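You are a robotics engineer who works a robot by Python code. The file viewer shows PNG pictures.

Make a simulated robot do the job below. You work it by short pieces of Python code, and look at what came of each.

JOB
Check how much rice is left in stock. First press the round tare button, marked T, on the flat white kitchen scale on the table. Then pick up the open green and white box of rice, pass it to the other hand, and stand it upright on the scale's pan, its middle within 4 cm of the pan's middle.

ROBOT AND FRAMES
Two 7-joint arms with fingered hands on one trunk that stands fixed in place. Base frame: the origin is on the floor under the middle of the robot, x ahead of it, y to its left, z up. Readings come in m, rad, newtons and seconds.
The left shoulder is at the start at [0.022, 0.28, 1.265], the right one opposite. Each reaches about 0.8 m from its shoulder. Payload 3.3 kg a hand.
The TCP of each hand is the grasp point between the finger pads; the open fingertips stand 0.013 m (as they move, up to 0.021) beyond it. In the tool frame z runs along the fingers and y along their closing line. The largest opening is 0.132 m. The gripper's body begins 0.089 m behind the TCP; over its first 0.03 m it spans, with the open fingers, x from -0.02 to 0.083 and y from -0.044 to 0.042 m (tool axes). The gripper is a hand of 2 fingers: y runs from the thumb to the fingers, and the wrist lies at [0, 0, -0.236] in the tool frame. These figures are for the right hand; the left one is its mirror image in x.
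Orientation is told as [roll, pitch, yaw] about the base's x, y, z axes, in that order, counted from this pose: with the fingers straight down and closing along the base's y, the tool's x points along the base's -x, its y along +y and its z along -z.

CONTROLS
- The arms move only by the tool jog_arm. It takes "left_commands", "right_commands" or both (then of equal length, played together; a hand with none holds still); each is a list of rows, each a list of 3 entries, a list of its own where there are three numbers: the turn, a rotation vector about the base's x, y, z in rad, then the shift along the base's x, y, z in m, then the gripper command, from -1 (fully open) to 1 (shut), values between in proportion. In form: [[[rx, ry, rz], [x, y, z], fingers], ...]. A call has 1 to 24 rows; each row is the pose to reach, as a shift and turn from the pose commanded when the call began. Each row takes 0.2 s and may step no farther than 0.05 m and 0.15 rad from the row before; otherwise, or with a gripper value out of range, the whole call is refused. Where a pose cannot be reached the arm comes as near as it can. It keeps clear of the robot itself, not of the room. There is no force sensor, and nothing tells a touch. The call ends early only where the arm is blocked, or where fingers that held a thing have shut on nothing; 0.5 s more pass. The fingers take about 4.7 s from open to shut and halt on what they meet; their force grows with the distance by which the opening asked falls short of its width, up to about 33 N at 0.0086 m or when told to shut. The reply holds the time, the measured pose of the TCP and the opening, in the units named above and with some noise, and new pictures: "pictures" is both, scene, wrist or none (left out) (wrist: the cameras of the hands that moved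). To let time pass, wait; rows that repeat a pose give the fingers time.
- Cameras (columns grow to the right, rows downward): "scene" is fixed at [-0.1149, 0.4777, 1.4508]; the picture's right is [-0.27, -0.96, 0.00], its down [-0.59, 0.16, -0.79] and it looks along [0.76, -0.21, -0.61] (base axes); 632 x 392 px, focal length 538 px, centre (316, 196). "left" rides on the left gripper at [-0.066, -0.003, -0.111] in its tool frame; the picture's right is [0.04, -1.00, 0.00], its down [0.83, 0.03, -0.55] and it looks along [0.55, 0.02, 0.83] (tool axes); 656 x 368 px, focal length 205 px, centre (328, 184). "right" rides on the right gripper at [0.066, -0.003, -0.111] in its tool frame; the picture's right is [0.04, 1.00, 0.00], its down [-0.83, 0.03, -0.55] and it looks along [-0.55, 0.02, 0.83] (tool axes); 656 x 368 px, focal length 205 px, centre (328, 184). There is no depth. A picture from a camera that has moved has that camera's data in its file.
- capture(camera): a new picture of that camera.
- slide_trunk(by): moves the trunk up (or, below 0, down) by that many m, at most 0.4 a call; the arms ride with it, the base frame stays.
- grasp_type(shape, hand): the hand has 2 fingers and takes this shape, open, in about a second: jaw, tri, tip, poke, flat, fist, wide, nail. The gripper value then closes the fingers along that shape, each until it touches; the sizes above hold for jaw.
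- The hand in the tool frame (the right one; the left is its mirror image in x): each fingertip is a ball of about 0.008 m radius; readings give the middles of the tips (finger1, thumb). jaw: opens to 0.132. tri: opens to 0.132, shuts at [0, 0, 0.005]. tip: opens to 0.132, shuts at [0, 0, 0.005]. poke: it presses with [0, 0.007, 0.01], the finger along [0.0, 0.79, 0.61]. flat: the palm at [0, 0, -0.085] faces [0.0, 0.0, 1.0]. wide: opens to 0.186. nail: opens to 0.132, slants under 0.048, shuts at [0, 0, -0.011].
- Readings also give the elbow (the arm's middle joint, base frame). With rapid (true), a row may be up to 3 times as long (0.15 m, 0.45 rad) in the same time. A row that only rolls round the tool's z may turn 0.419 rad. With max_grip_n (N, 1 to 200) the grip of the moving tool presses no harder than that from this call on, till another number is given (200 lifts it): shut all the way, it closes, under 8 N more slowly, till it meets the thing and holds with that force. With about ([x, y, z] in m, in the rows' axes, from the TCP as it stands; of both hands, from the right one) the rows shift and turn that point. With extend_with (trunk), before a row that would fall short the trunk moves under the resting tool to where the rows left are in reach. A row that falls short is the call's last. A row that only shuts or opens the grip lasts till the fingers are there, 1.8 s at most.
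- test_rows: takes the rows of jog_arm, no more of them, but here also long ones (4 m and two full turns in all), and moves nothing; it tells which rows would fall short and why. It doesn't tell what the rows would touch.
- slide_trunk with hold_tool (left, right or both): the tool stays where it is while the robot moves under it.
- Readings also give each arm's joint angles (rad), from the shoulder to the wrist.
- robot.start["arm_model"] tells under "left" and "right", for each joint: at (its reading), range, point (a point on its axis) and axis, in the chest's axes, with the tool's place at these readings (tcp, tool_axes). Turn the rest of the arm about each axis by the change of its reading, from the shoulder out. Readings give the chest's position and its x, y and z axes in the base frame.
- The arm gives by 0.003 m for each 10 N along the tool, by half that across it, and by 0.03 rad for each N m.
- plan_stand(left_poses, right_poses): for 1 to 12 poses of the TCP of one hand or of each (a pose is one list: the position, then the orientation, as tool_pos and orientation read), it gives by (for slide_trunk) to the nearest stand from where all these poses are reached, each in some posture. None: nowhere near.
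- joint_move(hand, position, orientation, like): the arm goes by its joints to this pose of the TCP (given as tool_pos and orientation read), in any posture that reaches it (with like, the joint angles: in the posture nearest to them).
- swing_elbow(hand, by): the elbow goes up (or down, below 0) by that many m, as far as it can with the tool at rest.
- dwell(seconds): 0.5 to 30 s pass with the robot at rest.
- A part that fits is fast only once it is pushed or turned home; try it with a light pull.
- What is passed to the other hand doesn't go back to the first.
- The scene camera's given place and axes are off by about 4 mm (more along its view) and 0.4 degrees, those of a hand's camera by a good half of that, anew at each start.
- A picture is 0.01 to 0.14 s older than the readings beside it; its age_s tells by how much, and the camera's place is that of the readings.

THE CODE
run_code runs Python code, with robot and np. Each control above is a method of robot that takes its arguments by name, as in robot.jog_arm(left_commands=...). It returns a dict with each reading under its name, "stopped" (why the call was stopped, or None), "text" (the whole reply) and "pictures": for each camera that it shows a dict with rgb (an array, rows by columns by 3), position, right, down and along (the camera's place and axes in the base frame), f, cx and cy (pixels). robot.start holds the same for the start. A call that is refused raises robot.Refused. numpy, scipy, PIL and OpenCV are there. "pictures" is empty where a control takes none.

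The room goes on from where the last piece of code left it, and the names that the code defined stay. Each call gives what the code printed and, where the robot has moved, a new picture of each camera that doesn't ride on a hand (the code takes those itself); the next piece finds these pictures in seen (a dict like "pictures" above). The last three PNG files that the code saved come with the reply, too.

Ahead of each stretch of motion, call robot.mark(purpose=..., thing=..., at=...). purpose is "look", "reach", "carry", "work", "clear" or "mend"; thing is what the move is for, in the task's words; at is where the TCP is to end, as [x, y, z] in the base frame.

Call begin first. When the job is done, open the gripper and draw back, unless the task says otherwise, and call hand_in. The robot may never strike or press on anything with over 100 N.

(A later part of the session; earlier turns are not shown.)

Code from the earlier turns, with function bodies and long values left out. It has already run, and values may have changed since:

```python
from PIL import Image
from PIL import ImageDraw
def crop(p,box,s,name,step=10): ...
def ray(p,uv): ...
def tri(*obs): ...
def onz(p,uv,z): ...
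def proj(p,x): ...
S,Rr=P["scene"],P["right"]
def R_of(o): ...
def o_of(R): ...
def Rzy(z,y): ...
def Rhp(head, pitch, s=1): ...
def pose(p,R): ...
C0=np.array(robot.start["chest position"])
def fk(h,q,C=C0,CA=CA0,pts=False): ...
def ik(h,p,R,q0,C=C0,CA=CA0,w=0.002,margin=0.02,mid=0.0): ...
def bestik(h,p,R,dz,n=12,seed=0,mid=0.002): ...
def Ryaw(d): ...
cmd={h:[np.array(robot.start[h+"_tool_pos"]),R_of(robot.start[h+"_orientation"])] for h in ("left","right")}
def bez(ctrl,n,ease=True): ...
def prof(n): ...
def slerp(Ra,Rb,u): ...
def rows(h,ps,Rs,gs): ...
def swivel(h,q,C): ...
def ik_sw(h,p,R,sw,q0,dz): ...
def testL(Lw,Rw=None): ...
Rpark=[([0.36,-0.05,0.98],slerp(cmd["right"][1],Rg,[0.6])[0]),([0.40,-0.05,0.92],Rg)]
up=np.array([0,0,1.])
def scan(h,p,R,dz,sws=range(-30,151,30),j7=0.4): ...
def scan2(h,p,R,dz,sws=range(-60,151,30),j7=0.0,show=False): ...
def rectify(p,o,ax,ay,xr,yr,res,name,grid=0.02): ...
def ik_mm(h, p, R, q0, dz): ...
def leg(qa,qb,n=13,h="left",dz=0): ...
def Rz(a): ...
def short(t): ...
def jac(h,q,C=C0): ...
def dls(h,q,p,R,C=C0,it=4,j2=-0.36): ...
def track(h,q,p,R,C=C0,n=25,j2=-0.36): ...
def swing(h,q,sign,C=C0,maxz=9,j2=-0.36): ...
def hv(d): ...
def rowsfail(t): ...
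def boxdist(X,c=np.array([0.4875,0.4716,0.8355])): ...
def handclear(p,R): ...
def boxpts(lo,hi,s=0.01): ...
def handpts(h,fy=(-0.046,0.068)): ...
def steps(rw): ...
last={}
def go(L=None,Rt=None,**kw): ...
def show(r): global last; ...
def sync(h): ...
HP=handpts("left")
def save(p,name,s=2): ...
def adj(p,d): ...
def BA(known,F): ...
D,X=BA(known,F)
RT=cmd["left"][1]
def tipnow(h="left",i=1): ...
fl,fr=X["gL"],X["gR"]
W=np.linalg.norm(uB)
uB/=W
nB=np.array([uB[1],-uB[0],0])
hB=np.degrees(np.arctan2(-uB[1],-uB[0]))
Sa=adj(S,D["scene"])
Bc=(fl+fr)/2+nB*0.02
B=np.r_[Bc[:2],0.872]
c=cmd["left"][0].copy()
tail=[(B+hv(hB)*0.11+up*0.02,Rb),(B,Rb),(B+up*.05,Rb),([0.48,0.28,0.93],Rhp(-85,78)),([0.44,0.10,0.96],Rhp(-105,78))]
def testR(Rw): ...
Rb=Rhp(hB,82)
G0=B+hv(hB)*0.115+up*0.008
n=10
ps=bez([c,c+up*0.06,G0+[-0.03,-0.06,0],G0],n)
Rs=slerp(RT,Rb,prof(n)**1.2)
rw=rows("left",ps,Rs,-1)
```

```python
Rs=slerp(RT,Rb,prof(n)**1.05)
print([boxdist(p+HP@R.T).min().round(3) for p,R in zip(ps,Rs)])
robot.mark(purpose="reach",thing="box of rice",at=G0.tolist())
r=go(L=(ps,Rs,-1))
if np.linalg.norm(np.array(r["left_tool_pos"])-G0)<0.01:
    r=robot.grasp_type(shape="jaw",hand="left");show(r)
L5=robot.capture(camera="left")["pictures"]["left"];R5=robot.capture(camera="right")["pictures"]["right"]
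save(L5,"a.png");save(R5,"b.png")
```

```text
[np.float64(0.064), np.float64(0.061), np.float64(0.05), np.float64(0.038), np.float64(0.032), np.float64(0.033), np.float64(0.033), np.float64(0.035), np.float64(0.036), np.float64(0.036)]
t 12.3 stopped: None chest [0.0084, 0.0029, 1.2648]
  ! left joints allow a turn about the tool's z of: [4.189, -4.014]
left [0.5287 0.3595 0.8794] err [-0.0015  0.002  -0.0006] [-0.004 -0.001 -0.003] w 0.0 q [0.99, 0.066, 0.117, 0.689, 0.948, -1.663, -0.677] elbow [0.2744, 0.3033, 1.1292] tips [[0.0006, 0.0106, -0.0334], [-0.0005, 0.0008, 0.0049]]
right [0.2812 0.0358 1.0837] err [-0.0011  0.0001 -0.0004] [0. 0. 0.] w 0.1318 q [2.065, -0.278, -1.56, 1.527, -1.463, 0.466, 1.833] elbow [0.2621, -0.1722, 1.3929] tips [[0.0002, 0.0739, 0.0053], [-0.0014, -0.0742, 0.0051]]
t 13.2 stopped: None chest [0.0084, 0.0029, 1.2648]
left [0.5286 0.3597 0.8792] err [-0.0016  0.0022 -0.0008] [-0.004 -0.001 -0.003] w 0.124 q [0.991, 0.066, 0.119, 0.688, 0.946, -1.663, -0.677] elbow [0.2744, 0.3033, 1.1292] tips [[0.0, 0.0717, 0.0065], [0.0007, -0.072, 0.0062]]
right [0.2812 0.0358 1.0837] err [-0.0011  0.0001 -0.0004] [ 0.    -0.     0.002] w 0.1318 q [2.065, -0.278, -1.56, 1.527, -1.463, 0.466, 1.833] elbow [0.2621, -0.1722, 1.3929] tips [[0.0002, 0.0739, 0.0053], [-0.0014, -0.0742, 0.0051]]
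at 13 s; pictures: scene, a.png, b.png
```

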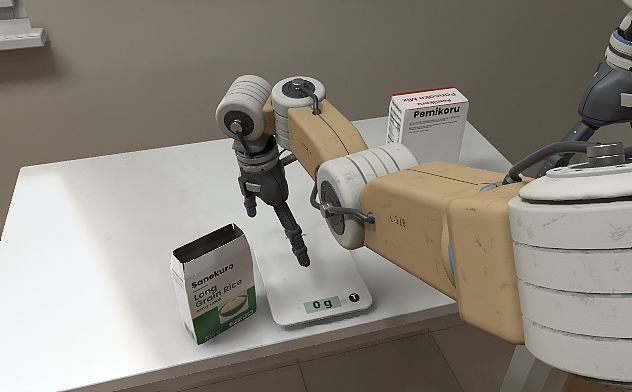

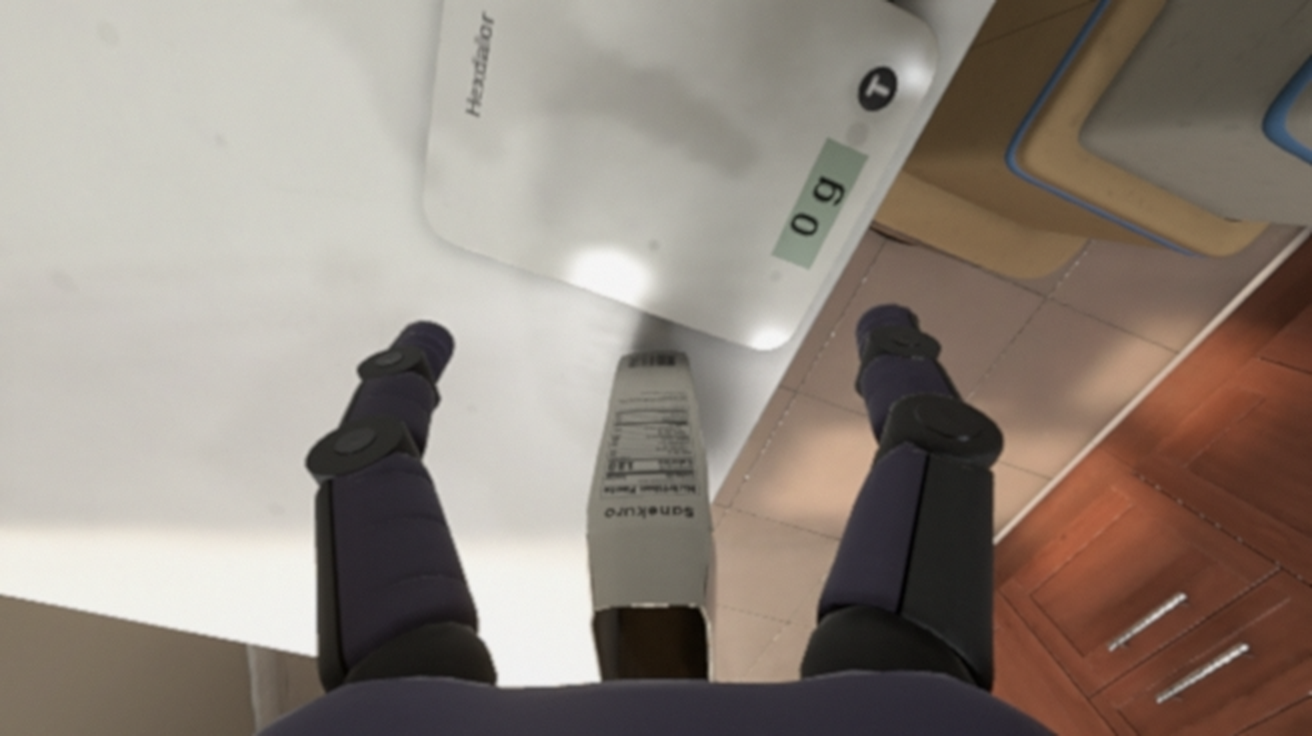

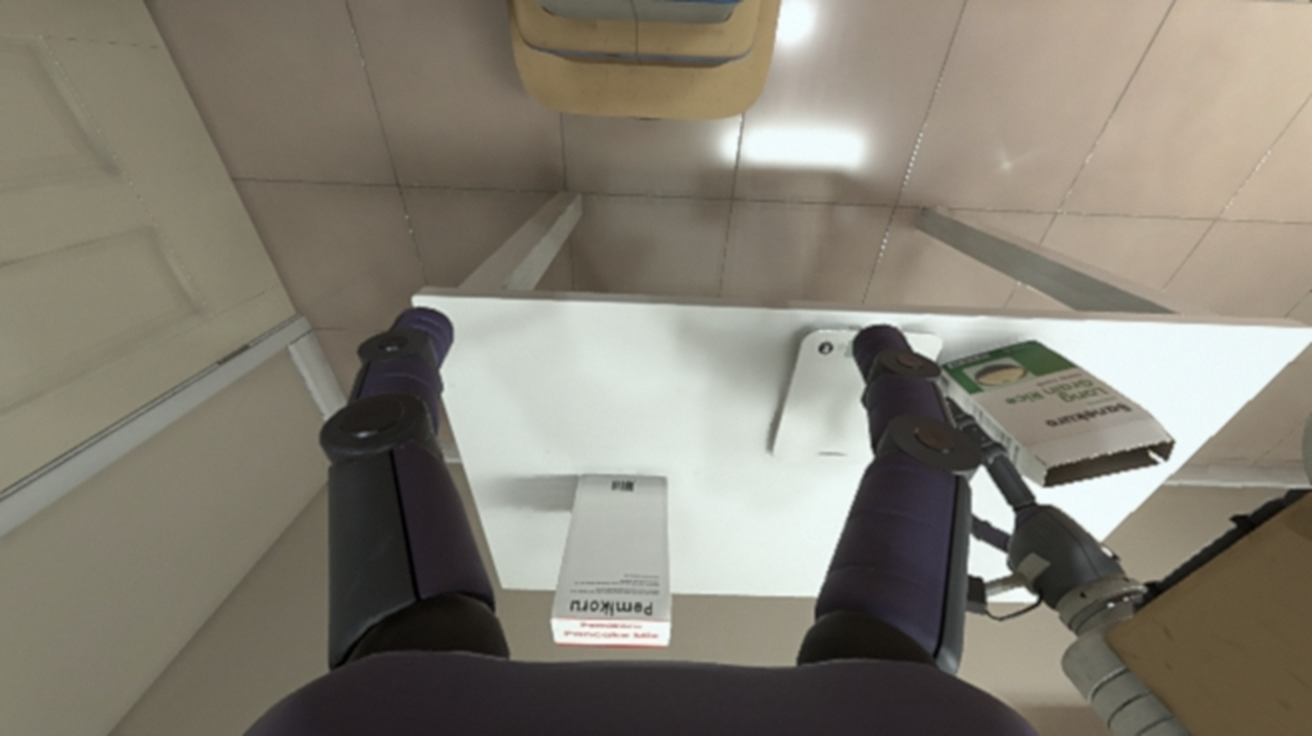

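```python
La=adj(L5,D["left"])
print("T",onz(La,(438.5,43.8),0.770))
for n_,uv in [("left a",(250,132.5)),("left b",(350,165)),("far a",(215,70)),("far b",(220,10)),("front a",(410,145)),("front b",(460,48)),("right",(445,0))]:print(n_,onz(La,uv,0.7695))
for n_,uv in [("front a",(290,324)),("front b",(360,307.5)),("right a",(369,290)),("right b",(342,234)),("far a",(325,224)),("far b",(280,231.3)),("left a",(271,314)),("left b",(264.5,288))]:print(" S",n_,onz(Sa,uv,0.7695))
def drawbox(p,cb,Rbx,name,s=2,box=None):
    # cb: middle of the bottom; Rbx columns: thickness, width, up
    im=Image.fromarray(p["rgb"]);im=im.resize((im.width*s,im.height*s),Image.BICUBIC);d=ImageDraw.Draw(im)
    cs=[(-1,-1),(1,-1),(1,1),(-1,1)]
    def px(a,b,z):return tuple((proj(p,cb+Rbx@[a*.02,b*.055,z])+.5)*s)
    for i in range(4):
        for z in (0,0.1465):d.line([px(*cs[i],z),px(*cs[(i+1)%4],z)],fill=(255,0,0))
        d.line([px(*cs[i],0),px(*cs[i],.1465)],fill=(255,0,0))
    if box:im=im.crop([v*s for v in box])
    im.save(name)
Rbox=np.column_stack([nB,uB,up]);cb=np.r_[Bc[:2],0.754]
drawbox(La,cb,Rbox,"a.png",5,(250,150,410,350));drawbox(adj(seen["scene"],D["scene"]),cb,Rbox,"b.png",6,(150,200,300,360))
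```

```text
T [0.4606 0.2445 0.77  ]
left a [0.6103 0.3871 0.7695]
left b [0.4911 0.384  0.7695]
far a [0.6545 0.3384 0.7695]
far b [0.656  0.2893 0.7695]
front a [0.4366 0.3381 0.7695]
front b [0.4396 0.2403 0.7695]
right [0.473  0.2151 0.7695]
 S front a [0.4341 0.361  0.7695]
 S front b [0.436  0.2427 0.7695]
 S right a [0.4682 0.2151 0.7695]
 S right b [0.6173 0.2146 0.7695]
 S far a [0.6544 0.2373 0.7695]
 S far b [0.6571 0.3266 0.7695]
 S left a [0.4622 0.3858 0.7695]
 S left b [0.5208 0.3846 0.7695]
at 13 s; pictures: a.png, b.png
```

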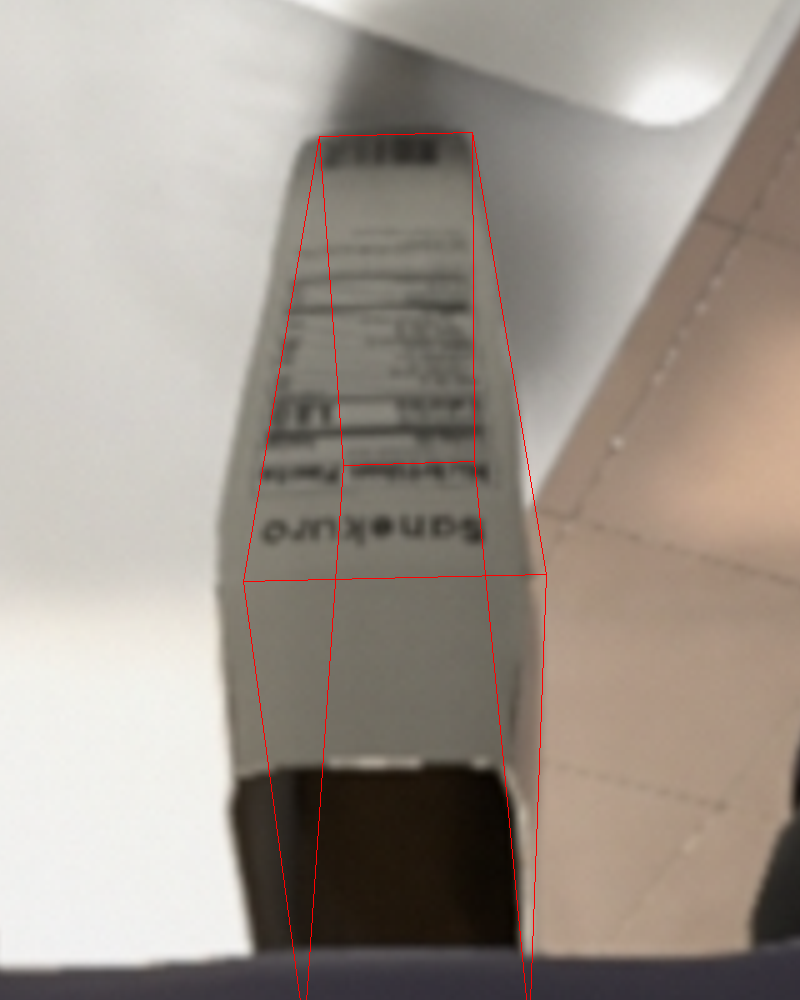

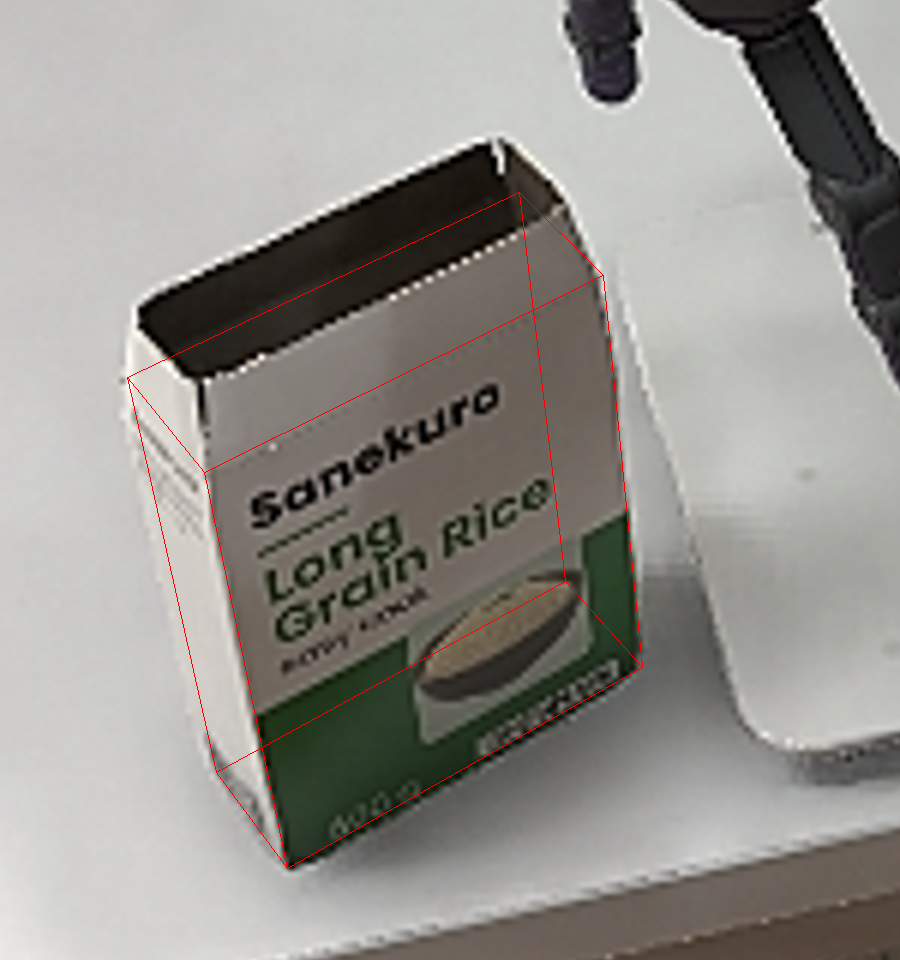

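```python
Bc=Bc+nB*0.002;cb=np.r_[Bc[:2],0.754];B=np.r_[Bc[:2],0.873]
err=np.array(last["left_tool_pos"])-cmd["left"][0];cmd["left"][0]=cmd["left"][0]+err*0.7
def gw(w): return 1-2*w/0.132
n=8
ps=bez([cmd["left"][0],B],n);gs=[gw(w) for w in np.linspace(0.126,0.085,n)]
print(testL([(p,Rb) for p in ps]))
robot.mark(purpose="reach",thing="box of rice",at=B.tolist())
r=go(L=(ps,Rb,gs),pictures="wrist");L6=r["pictures"]["left"];save(L6,"a.png")
e=np.array(r["left_tool_pos"])-B
if abs(e@nB)<0.003 and np.linalg.norm(e)<0.007:
    r=go(L=([B],Rb,[1]),max_grip_n=15,pictures="wrist");L7=r["pictures"]["left"];save(L7,"b.png")
```

```text
every row is in reach
t 15.4 stopped: None chest [0.0082, 0.0034, 1.2648]
  ! left joints allow a turn about the tool's z of: [4.014, -4.189]
left [0.4877 0.4656 0.873 ] err [-0.0006  0.001   0.    ] [-0.004 -0.001 -0.003] w 0.0885 q [0.908, 0.258, 0.227, 0.761, 0.873, -1.73, -0.82] elbow [0.2586, 0.3609, 1.1119] tips [[-0.0003, 0.0512, 0.005], [-0.0005, -0.0532, 0.005]]
right [0.2813 0.0357 1.0837] err [-0.001   0.     -0.0004] [ 0.    -0.     0.002] w 0.1318 q [2.063, -0.276, -1.56, 1.529, -1.463, 0.464, 1.833] elbow [0.2637, -0.1733, 1.3922] tips [[0.0002, 0.0739, 0.0053], [-0.0014, -0.0742, 0.0051]]
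t 17.9 stopped: None chest [0.0074, 0.0024, 1.2644]
  ! left joints allow a turn about the tool's z of: [4.014, -4.189]
left [0.4888 0.4655 0.8719] err [ 0.0005  0.0009 -0.0011] [-0.004 -0.001 -0.003] w 0.0424 q [0.909, 0.258, 0.23, 0.757, 0.869, -1.726, -0.819] elbow [0.2586, 0.3609, 1.1119] tips [[0.0, 0.0262, 0.0048], [-0.0006, -0.0319, 0.0043]]
right [0.2812 0.0358 1.0837] err [-0.0011  0.0001 -0.0004] [ 0.    -0.     0.002] w 0.1318 q [2.063, -0.276, -1.56, 1.529, -1.463, 0.464, 1.833] elbow [0.2637, -0.1733, 1.3922] tips [[0.0002, 0.0739, 0.0053], [-0.0014, -0.0742, 0.0051]]
at 18 s; pictures: scene, a.png, b.png
```

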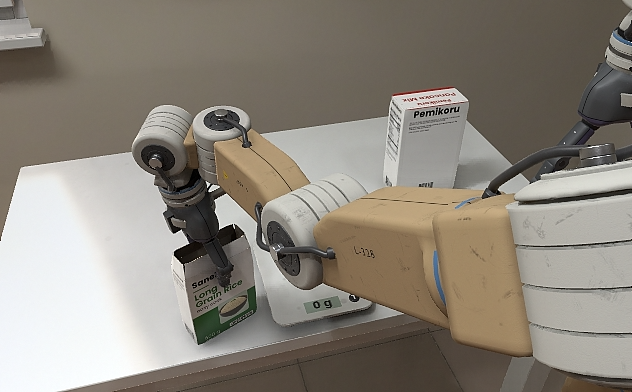

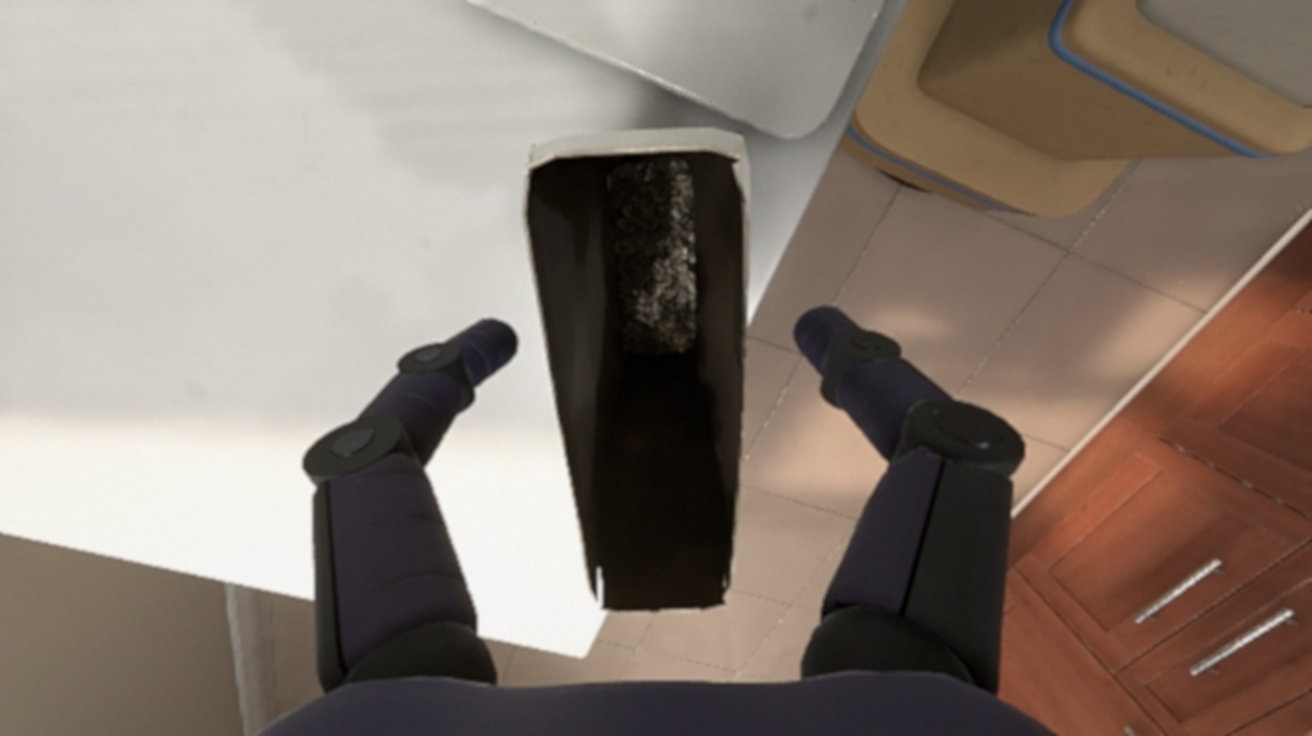

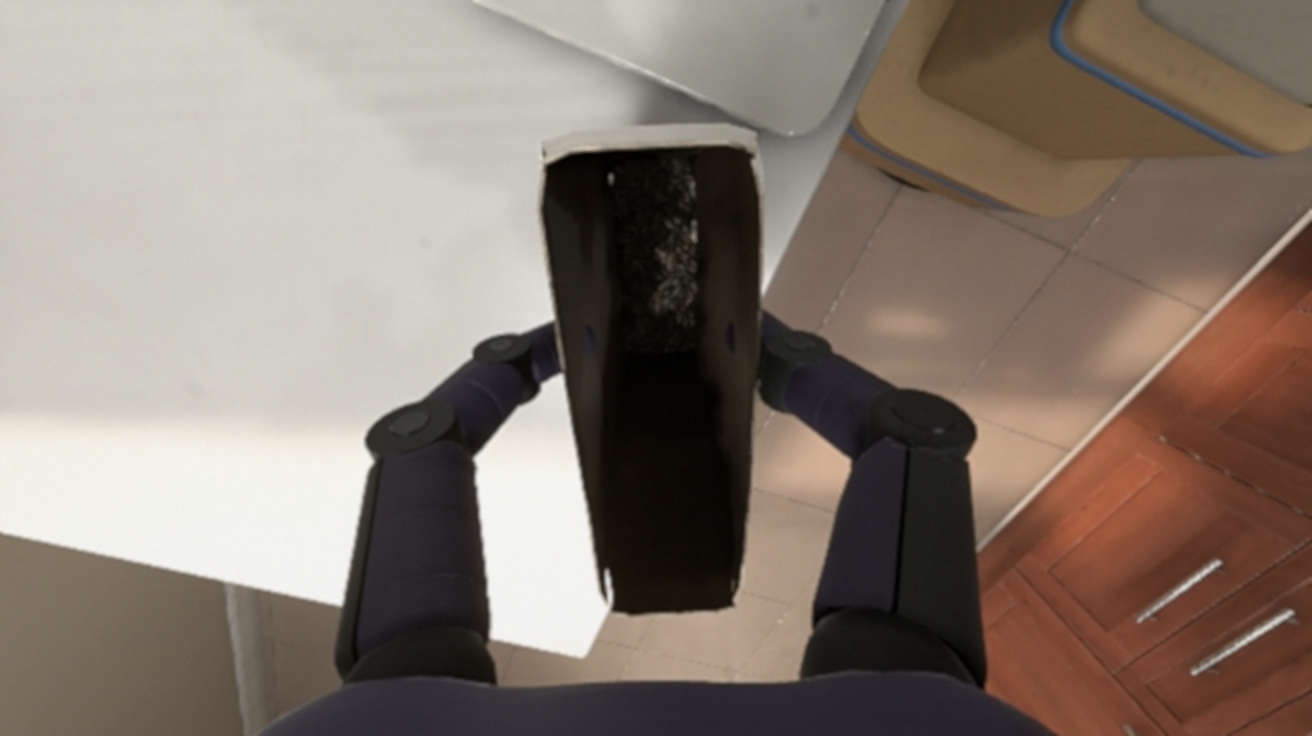

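```python
pL=np.array(last["left_tool_pos"]);RL=R_of(last["left_orientation"])
boxL=(RL.T@(cb-pL),RL.T@Rbox)
H=np.array([0.495,0.14,0.910]);hH=60.
n=20
ctrl=np.array([B,B+up*0.022,B+[0.006,-0.022,0.038],[0.512,0.37,0.913],[0.517,0.28,0.913],[0.509,0.2,0.912],H])
sl=np.r_[0,np.cumsum(np.linalg.norm(np.diff(ctrl,axis=0),axis=1))]
from scipy.interpolate import PchipInterpolator
u=prof(n);psL=PchipInterpolator(sl,ctrl)(u*sl[-1])
hs=hB+(hH-180-hB)*np.clip((u*sl[-1]-0.04)/(sl[-1]-0.04),0,1);RsL=[Rhp(h,82) for h in hs]
Rg=Rhp(hH,12);GR=H-hv(hH)*0.017-up*0.037;GR0=GR-hv(hH)*0.09+up*0.008
cmd["right"][0]=np.array(last["right_tool_pos"])
psR=bez([cmd["right"][0],[0.35,-0.04,0.95],GR0],n);RsR=slerp(cmd["right"][1],Rg,u);gR=[gw(w) for w in np.linspace(0.13,0.095,n)]
a=rows("left",psL,RsL,1);b=rows("right",psR,RsR,gR);print(steps(a),steps(b));print(psL)
print(robot.test_rows(left_commands=a+[a[-1]],right_commands=b+rows("right",[GR],Rg,gw(.085)))["text"])
```

```text
(np.float64(0.024626028086938978), np.float64(0.06857387284392143)) (np.float64(0.0184799496109552), np.float64(0.11104259689484546))
[[0.4883 0.4646 0.8758]
 [0.4883 0.4646 0.8837]
 [0.4883 0.4646 0.8946]
 [0.4912 0.4545 0.9067]
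 [0.4967 0.4341 0.9115]
 [0.5033 0.4114 0.9124]
 [0.5093 0.3875 0.9129]
 [0.5126 0.3639 0.913 ]
 [0.5145 0.3402 0.913 ]
 [0.516  0.3164 0.913 ]
 [0.5169 0.2925 0.913 ]
 [0.5168 0.2688 0.913 ]
 [0.515  0.245  0.9128]
 [0.512  0.2214 0.9124]
 [0.5087 0.1979 0.912 ]
 [0.5047 0.1769 0.9114]
 [0.5008 0.1607 0.9108]
 [0.4976 0.1492 0.9104]
 [0.4957 0.1423 0.9101]
 [0.495  0.14   0.91  ]]
every row is in reach
left fingertips at the last pose, as now bent (base frame): [[0.518, 0.127, 0.905], [0.468, 0.156, 0.906]]
right fingertips at the last pose, as now bent (base frame): [[0.424, 0.165, 0.873], [0.552, 0.092, 0.873]]
at 18 s; pictures: scene
```

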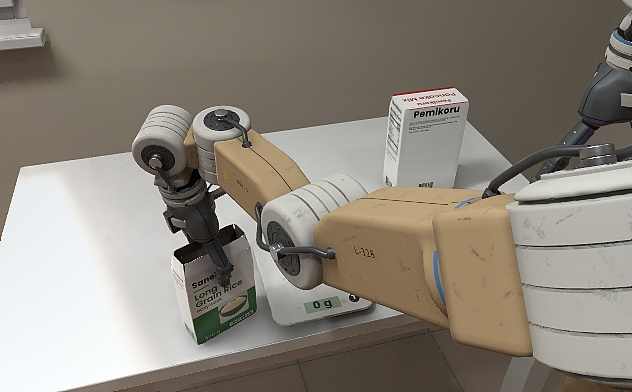

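```python
robot.mark(purpose="carry",thing="box of rice",at=H.tolist())
r=go(L=(psL,RsL,1),Rt=(psR,RsR,gR),pictures="both")
L8=r["pictures"]["left"];R8=r["pictures"]["right"];S8=r["pictures"]["scene"]
def boxfrom(h,rel):
    p=np.array(last[h+"_tool_pos"]);R=R_of(last[h+"_orientation"]);return p+R@rel[0],R@rel[1]
cb2,Rb2=boxfrom("left",boxL);print(cb2,Rb2)
drawbox(adj(L8,D["left"]),cb2,Rb2,"a.png");drawbox(adj(R8,D["right"]),cb2,Rb2,"b.png")
```

```text
t 22.8 stopped: None chest [0.0065, -0.0006, 1.2634]
  ! left joints allow a turn about the tool's z of: [3.84, -1.222]
  ! right joints allow a turn about the tool's z of: [4.712, -2.793]
left [0.4965 0.1399 0.9092] err [ 0.0015 -0.0001 -0.0008] [-0.003  0.     0.003] w 0.0425 q [0.902, -0.201, -0.325, 0.918, 0.81, -1.946, -0.939] elbow [0.2607, 0.2146, 1.1088] tips [[0.0, 0.0262, 0.0048], [-0.0006, -0.0319, 0.0043]]
right [0.4409 0.0461 0.8814] err [-0.0006 -0.0012  0.0004] [ 0.003 -0.001  0.005] w 0.0939 q [0.998, 0.298, -2.155, 1.34, 0.665, -0.068, -0.386] elbow [0.2513, -0.3417, 1.0946] tips [[0.0002, 0.0561, 0.0052], [0.0001, -0.0559, 0.0049]]
[0.4958 0.1398 0.7913] [[ 0.8688  0.4952 -0.0027]
 [-0.4952  0.8688 -0.0007]
 [ 0.002   0.002   1.    ]]
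at 23 s; pictures: scene, a.png, b.png
```

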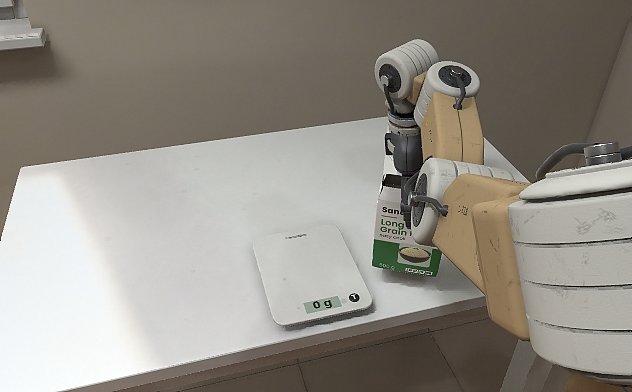

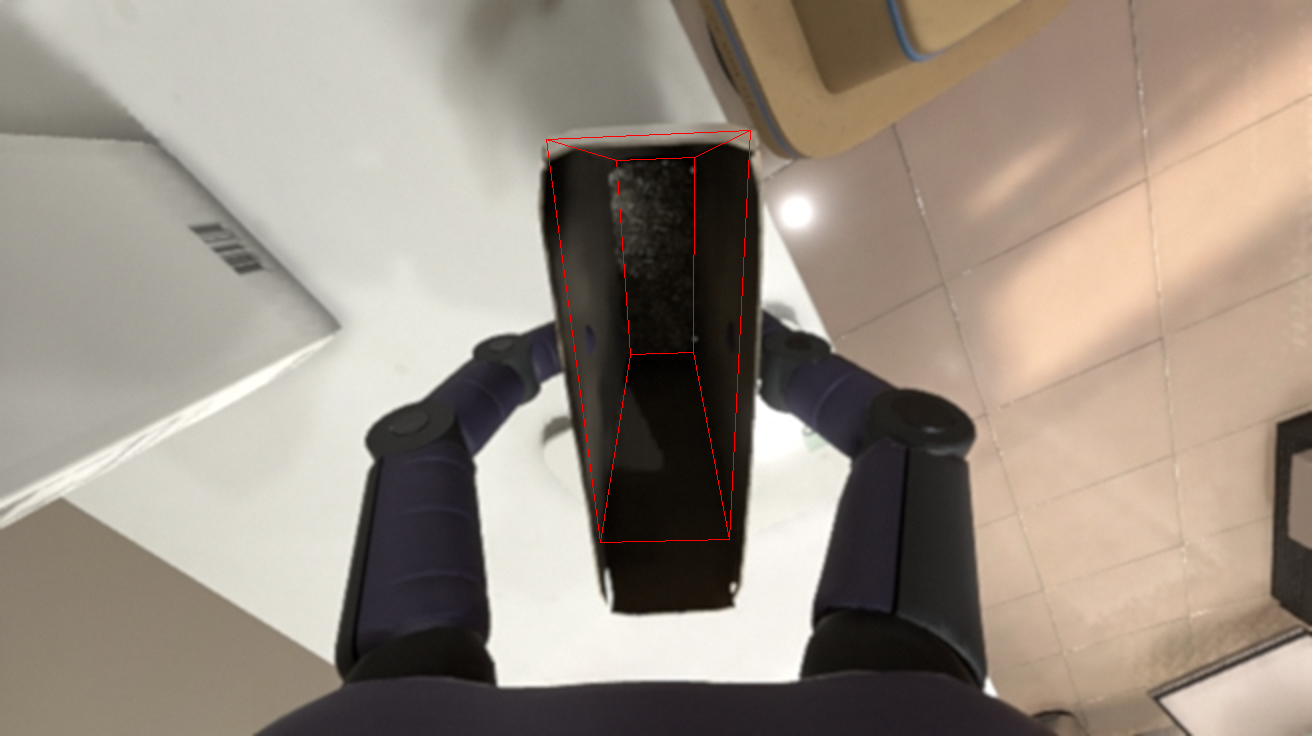

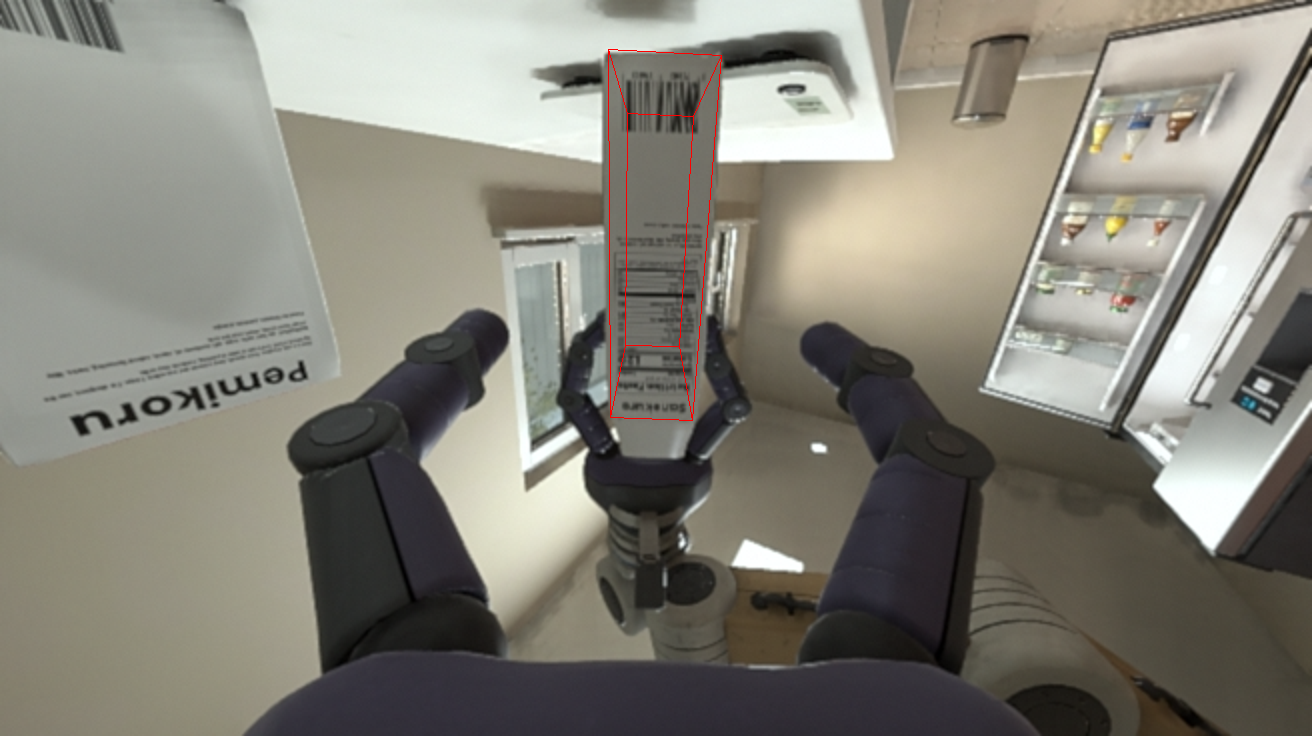

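```python
GR=cb2+up*0.082-Rb2[:,1]*0.017+Rb2[:,0]*0.0003
cmd["right"][0]=np.array(last["right_tool_pos"])
n=7
ps=bez([cmd["right"][0],GR],n);gs=[gw(w) for w in np.linspace(0.091,0.068,n)]
robot.mark(purpose="reach",thing="box of rice",at=GR.tolist())
r=go(Rt=(ps,Rg,gs))
e=np.array(r["right_tool_pos"])-GR
if abs(e@Rb2[:,0])<0.003 and np.linalg.norm(e)<0.006 and not r["stopped"]:
    r=go(Rt=([GR],Rg,[1]),max_grip_n=20)
R9=robot.capture(camera="right")["pictures"]["right"];L9=robot.capture(camera="left")["pictures"]["left"]
cb2,Rb2=boxfrom("left",boxL)
drawbox(adj(L9,D["left"]),cb2,Rb2,"a.png");drawbox(adj(R9,D["right"]),cb2,Rb2,"b.png")
```

```text
t 24.8 stopped: None chest [0.008, 0.0006, 1.2644]
  ! right joints allow a turn about the tool's z of: [4.014, -3.142]
left [0.4965 0.1403 0.9092] err [ 0.0015  0.0003 -0.0008] [-0.003  0.     0.003] w 0.0425 q [0.902, -0.201, -0.326, 0.92, 0.81, -1.948, -0.939] elbow [0.2609, 0.2153, 1.1097] tips [[0.0, 0.0262, 0.0048], [-0.0006, -0.0319, 0.0043]]
right [0.4881 0.1267 0.8737] err [0.0004 0.0018 0.0004] [ 0.003 -0.001  0.006] w 0.0656 q [0.925, -0.016, -2.023, 0.84, 0.515, 0.077, -0.257] elbow [0.2473, -0.2521, 1.077] tips [[-0.0003, 0.0411, 0.005], [-0.0001, -0.0415, 0.0056]]
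t 26.6 stopped: None chest [0.008, 0.0006, 1.2644]
  ! right joints allow a turn about the tool's z of: [4.014, -3.142]
left [0.4966 0.1403 0.9092] err [ 0.0016  0.0003 -0.0008] [-0.003  0.     0.003] w 0.0418 q [0.902, -0.201, -0.326, 0.92, 0.81, -1.948, -0.939] elbow [0.2609, 0.2153, 1.1097] tips [[0.0, 0.0262, 0.0048], [0.0002, -0.0301, 0.0037]]
right [0.4882 0.1266 0.8737] err [0.0005 0.0017 0.0004] [ 0.003 -0.002  0.004] w 0.0418 q [0.925, -0.016, -2.023, 0.84, 0.515, 0.075, -0.257] elbow [0.2473, -0.2521, 1.077] tips [[-0.0002, 0.0314, 0.0052], [-0.0004, -0.0261, 0.004]]
at 27 s; pictures: scene, a.png, b.png
```

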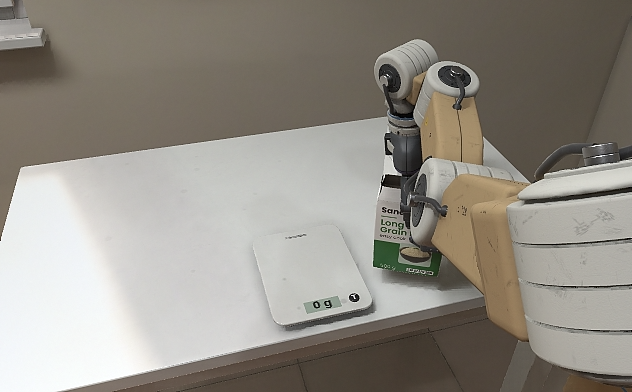

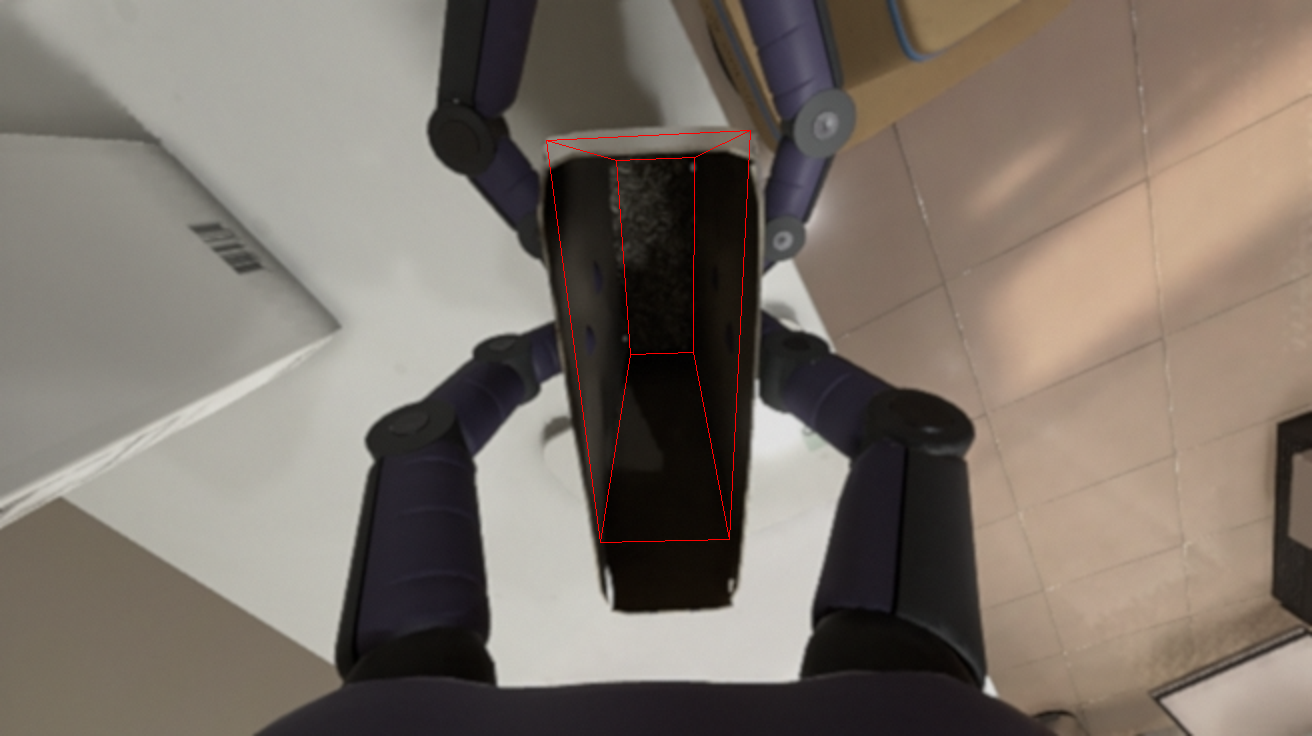

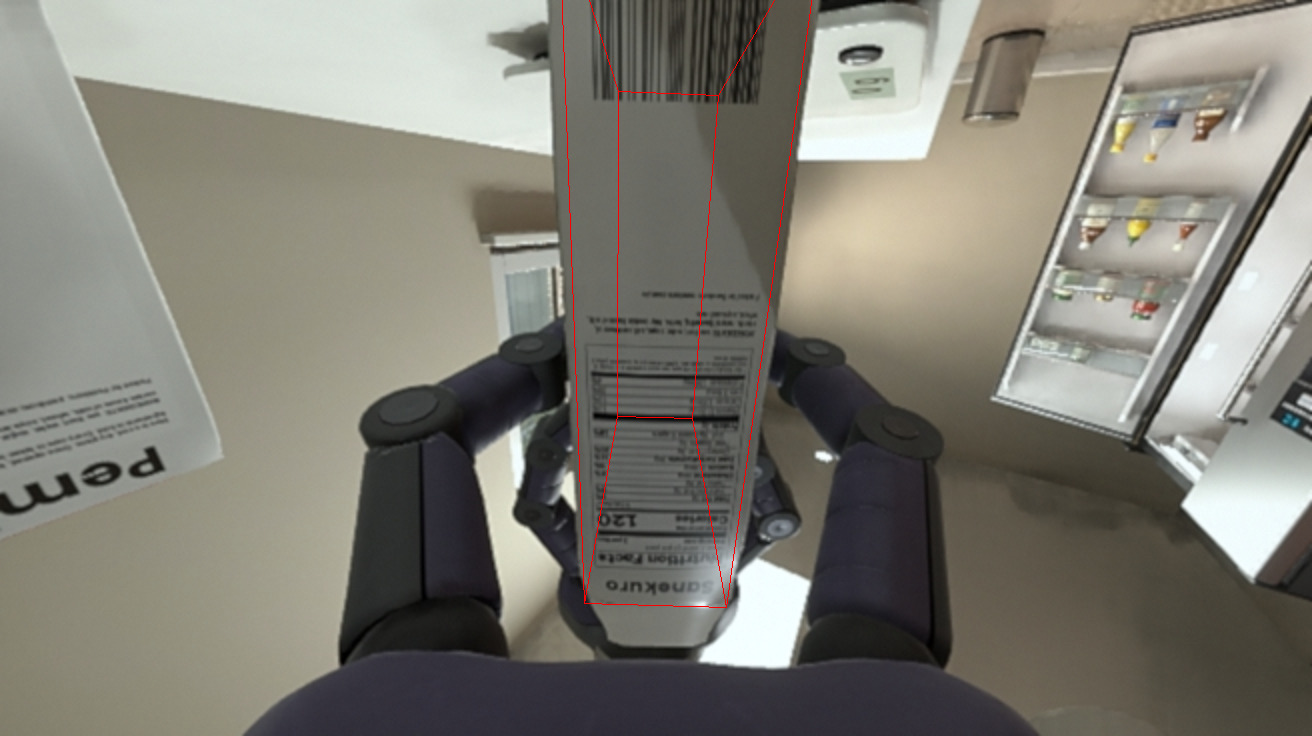

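```python
pR=np.array(last["right_tool_pos"]);RR=R_of(last["right_orientation"])
boxR=(RR.T@(cb2-pR),RR.T@Rb2)
PK=np.array([0.53,0.53,0.93]);RK=Rhp(0,22)
n=22;u=prof(n)
c0=cmd["left"][0];ctrl=np.array([c0,c0+hv(64)*0.04+up*.004,c0+hv(66)*0.085+up*.008,[0.545,0.32,0.92],[0.542,0.43,0.925],PK])
sl=np.r_[0,np.cumsum(np.linalg.norm(np.diff(ctrl,axis=0),axis=1))]
psL=PchipInterpolator(sl,ctrl)(u*sl[-1]);v=np.clip((u*sl[-1]-0.055)/(sl[-1]-0.055),0,1)
RsL=slerp(cmd["left"][1],RK,v);gL=[gw(min(0.132,0.088+0.005*i)) for i in range(n)]
a=rows("left",psL,RsL,gL);print(steps(a));print(robot.test_rows(left_commands=a)["text"])
def bd(Xp,cb_,Rb_):
    l=np.abs((Xp-cb_-Rb_[:,2]*0.085)@Rb_)-[0.021,0.055,0.085];return np.linalg.norm(np.maximum(l,0),axis=1).min()
def fingerpts(w):
    o=[]
    for s in (1,-1):
        k=np.array([[0,s*(w/2+.008),.005],[0,s*max(.058,w/2-.005),-.045],[0,s*.03,-.09]])
        o+= [np.linspace(k[0],k[1],6),np.linspace(k[1],k[2],6)]
    return np.vstack(o)
print([round(bd(p+fingerpts((1-g)*.066)@R.T,cb2,Rb2)-.01,3) for p,R,g in zip(psL,RsL,gL)])
q=np.array(last["left_joint angles"])
for p,R in zip(psL,RsL):q,e=track("left",q,p,R,n=2,j2=-.28)
qr=np.array(last["right_joint angles"]);print(q,e)
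for dz in np.linspace(0,-0.4,41):
    q,e=dls("left",q,PK,RK,C0+[0,0,dz],j2=-.28);qr,er=dls("right",qr,pR,RR,C0+[0,0,dz])
    if round(dz*100)%10==0:print(dz,q.round(2),round(e,3),jac("left",q,C0+[0,0,dz])[3][3],"|",qr.round(2),round(er,3),jac("right",qr,C0+[0,0,dz])[3][3:5].ravel())
for tgt in ([0.544,0.280,0.853],[0.540,0.275,0.853],[0.536,0.27,0.853]):
    print(tgt,track("right",qr,tgt,Rg,C0+[0,0,-.4],j2=-.4),robot.plan_stand(right_poses=[pose(tgt,Rg)])["text"])
```

```text
(np.float64(0.024427249486334505), np.float64(0.15738665304064964))
every row is in reach
left fingertips at the last pose, as now bent (base frame): [[0.535, 0.557, 0.928], [0.534, 0.5, 0.928]]
[np.float64(0.018), np.float64(0.018), np.float64(0.018), np.float64(0.017), np.float64(0.018), np.float64(0.035), np.float64(0.053), np.float64(0.064), np.float64(0.076), np.float64(0.088), np.float64(0.099), np.float64(0.112), np.float64(0.126), np.float64(0.142), np.float64(0.159), np.float64(0.177), np.float64(0.197), np.float64(0.215), np.float64(0.23), np.float64(0.241), np.float64(0.247), np.float64(0.249)]
[ 1.3173  0.0837  2.0293  1.3918  0.7495 -1.3582 -1.2003] 7.320637882255727e-11
0.0 [ 1.32  0.08  2.03  1.39  0.75 -1.36 -1.2 ] 0.0 [0.2964 0.33   1.1778] | [ 0.91 -0.04 -2.01  0.78  0.51  0.11 -0.24] 0.0 [ 0.2415 -0.2432  1.0755  0.3327 -0.1299  0.9382]
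-0.1 [ 1.21 -0.04  1.44  1.6   1.14 -1.55 -1.01] 0.0 [0.295  0.2962 1.0622] | [ 1.19  0.14 -2.    1.32  0.39 -0.18 -0.23] 0.0 [ 0.2868 -0.2956  1.0421  0.3499 -0.1401  0.9333]
-0.2 [ 0.98  0.1   0.79  1.72  1.31 -1.8  -0.51] 0.0 [0.2706 0.3283 0.9193] | [ 1.41  0.23 -1.9   1.59  0.21 -0.33 -0.11] 0.0 [ 0.3059 -0.3202  1.0079  0.3605 -0.1429  0.9331]
-0.3 [ 1.02  0.33  0.44  1.72  1.26 -1.96 -0.06] 0.0 [0.266  0.3853 0.8432] | [ 1.64  0.27 -1.77  1.71 -0.04 -0.38  0.11] 0.0 [ 0.3097 -0.3313  0.9758  0.364  -0.1425  0.9383]
-0.4 [ 1.27  0.41  0.32  1.62  0.98 -2.01  0.26] 0.0 [0.2811 0.4035 0.8098] | [ 1.86  0.27 -1.64  1.7  -0.28 -0.29  0.35] 0.0 [ 0.2996 -0.3315  0.9414  0.3578 -0.1401  0.9426]
[0.544, 0.28, 0.853] (array([ 1.7647, -0.396 , -1.698 ,  0.6983, -0.2154,  0.019 ,  0.2612]), np.float64(4.1462117283984735e-08)) by: -0.4
[0.54, 0.275, 0.853] (array([ 1.7699, -0.3539, -1.6924,  0.7826, -0.2176, -0.0224,  0.2673]), np.float64(1.534012068058766e-08)) by: -0.4
[0.536, 0.27, 0.853] (array([ 1.7744, -0.3168, -1.688 ,  0.8563, -0.2198, -0.0584,  0.2731]), np.float64(7.075017512179374e-09)) by: -0.4
at 27 s; pictures: scene
```

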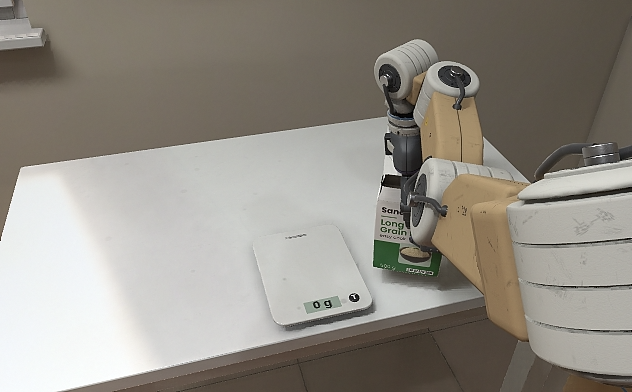

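```python
for roll,hd in ((80,10),(45,5)):
    PK=np.array([0.56,0.53,0.89]);RK=Rhp(hd,12)@Rz(roll)
    n=20;u=prof(n)
    ctrl=np.array([c0,c0+hv(64)*0.04+up*.003,c0+hv(66)*0.085+up*.004,[0.555,0.32,0.908],[0.562,0.43,0.898],PK])
    sl=np.r_[0,np.cumsum(np.linalg.norm(np.diff(ctrl,axis=0),axis=1))]
    psL=PchipInterpolator(sl,ctrl)(u*sl[-1]);v=np.clip((u*sl[-1]-0.055)/(sl[-1]-0.055),0,1)
    RsL=slerp(cmd["left"][1],RK,v);gL=[gw(min(0.132,0.088+0.005*i)) for i in range(n)]
    a=rows("left",psL,RsL,gL);print(roll,steps(a));print(robot.test_rows(left_commands=a)["text"])
    print(min(bd(p+fingerpts((1-g)*.066)@R.T,cb2,Rb2)-.01 for p,R,g in zip(psL,RsL,gL)),min((p+handpts("left",(-.083,.083))@R.T)[:,2].min() for p,R in zip(psL,RsL)))
    q=np.array(last["left_joint angles"])
    for p,R in zip(psL,RsL):q,e=track("left",q,p,R,n=2,j2=-.28)
    for dz in np.linspace(0,-0.4,41):
        q,e=dls("left",q,PK,RK,C0+[0,0,dz],j2=-.28)
        if round(dz*100)%10==0:print(round(dz,2),q.round(2),round(e,3),jac("left",q,C0+[0,0,dz])[3][3:5].ravel())
```

```text
80 (np.float64(0.027012107892798558), np.float64(0.12475206465530703))
every row is in reach
left fingertips at the last pose, as now bent (base frame): [[0.57, 0.537, 0.914], [0.559, 0.525, 0.859]]
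0.016638726730461947 0.8121671419502606
0.0 [ 0.7  -0.04  1.67  1.03 -0.88 -0.62 -0.73] 0.0 [0.2048 0.2979 1.0377 0.2773 0.4473 0.9261]
-0.1 [ 0.84 -0.15  1.63  1.46 -0.96 -0.9  -0.48] 0.0 [0.2362 0.264  0.967  0.2867 0.4475 0.9055]
-0.2 [ 1.   -0.18  1.56  1.71 -1.02 -1.15 -0.3 ] 0.0 [0.2663 0.2571 0.9064 0.298  0.4539 0.8889]
-0.3 [ 1.16 -0.15  1.39  1.82 -0.97 -1.39 -0.19] 0.0 [0.29   0.2637 0.8498 0.3112 0.4606 0.8783]
-0.4 [ 1.26 -0.04  1.11  1.81 -0.84 -1.56 -0.04] 0.0 [0.3023 0.2936 0.7835 0.3203 0.4723 0.8717]
45 (np.float64(0.027012107892798558), np.float64(0.14368969378284854))
every row is in reach
left fingertips at the last pose, as now bent (base frame): [[0.568, 0.55, 0.907], [0.562, 0.509, 0.868]]
0.016638726730461947 0.8284510276757338
0.0 [ 1.25  0.18  2.5   1.13  0.02 -1.28 -1.7 ] 0.0 [0.2822 0.3499 1.1518 0.3247 0.4679 0.9959]
-0.1 [ 1.46  0.01  2.23  1.51  0.16 -1.4  -1.59] 0.0 [0.3086 0.3056 1.114  0.3323 0.4613 0.9906]
-0.2 [ 1.47 -0.17  1.8   1.73  0.36 -1.45 -1.36] 0.0 [0.3109 0.2585 1.0273 0.3347 0.451  0.9781]
-0.3 [ 1.3  -0.18  1.22  1.82  0.56 -1.53 -0.99] 0.0 [0.3038 0.2531 0.8927 0.3361 0.4409 0.9538]
-0.4 [ 1.23  0.01  0.76  1.78  0.67 -1.64 -0.61] 0.0 [0.302  0.3037 0.785  0.3381 0.4408 0.9262]
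at 27 s; pictures: scene
```

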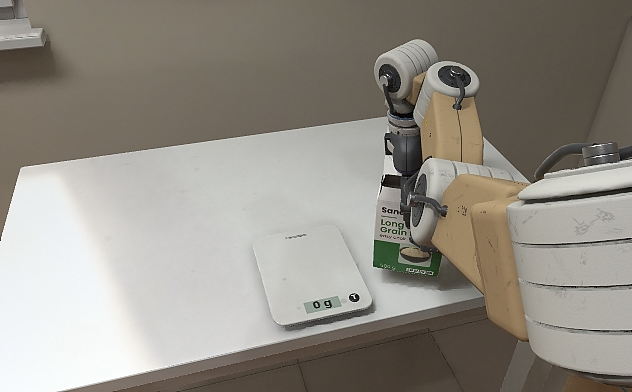

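```python
PK=np.array([0.535,0.56,0.895]);RK=Rhp(14,12)@Rz(80)
n=20;u=prof(n)
ctrl=np.array([c0,c0+hv(64)*0.04+up*.003,c0+hv(66)*0.085+up*.004,[0.553,0.32,0.908],[0.552,0.44,0.90],PK])
sl=np.r_[0,np.cumsum(np.linalg.norm(np.diff(ctrl,axis=0),axis=1))]
psL=np.vstack([c0,PchipInterpolator(sl,ctrl)(u*sl[-1])]);v=np.r_[0,np.clip((u*sl[-1]-0.055)/(sl[-1]-0.055),0,1)]
RsL=slerp(cmd["left"][1],RK,v);gL=[gw(min(0.132,0.08+0.005*i)) for i in range(n+1)]
a=rows("left",psL,RsL,gL);print(steps(a));t=robot.test_rows(left_commands=a)["text"];print(t)
if "every row" in t:
    robot.mark(purpose="clear",thing="box of rice",at=PK.tolist())
    r=go(L=(psL,RsL,gL))
    R10=robot.capture(camera="right")["pictures"]["right"];S10=robot.capture(camera="scene")["pictures"]["scene"]
    cb3,Rb3=boxfrom("right",boxR);drawbox(adj(R10,D["right"]),cb3,Rb3,"a.png");drawbox(adj(S10,D["scene"]),cb3,Rb3,"b.png")
```

```text
(np.float64(0.029160557571162007), np.float64(0.12618399128541774))
every row is in reach
left fingertips at the last pose, as now bent (base frame): [[0.544, 0.567, 0.919], [0.535, 0.555, 0.864]]
t 34.1 stopped: None chest [0.007, 0.0021, 1.2644]
  ! left joints allow a turn about the tool's z of: [4.538, -4.712]
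left [0.5348 0.5616 0.8938] err [-0.0002  0.0016 -0.0012] [-0.    -0.004 -0.003] w 0.1316 q [0.286, 0.106, 0.932, 1.218, -0.637, -0.22, -0.016] elbow [0.1177, 0.3334, 0.992] tips [[0.0001, 0.0734, 0.0053], [-0.0001, -0.0762, 0.0046]]
right [0.488  0.1279 0.8731] err [ 0.0003  0.003  -0.0002] [ 0.001 -0.001  0.003] w 0.0418 q [0.925, -0.017, -2.021, 0.834, 0.513, 0.079, -0.255] elbow [0.2473, -0.2521, 1.077] tips [[-0.0002, 0.0314, 0.0052], [-0.0004, -0.0261, 0.004]]
at 34 s; pictures: scene, a.png, b.png
```

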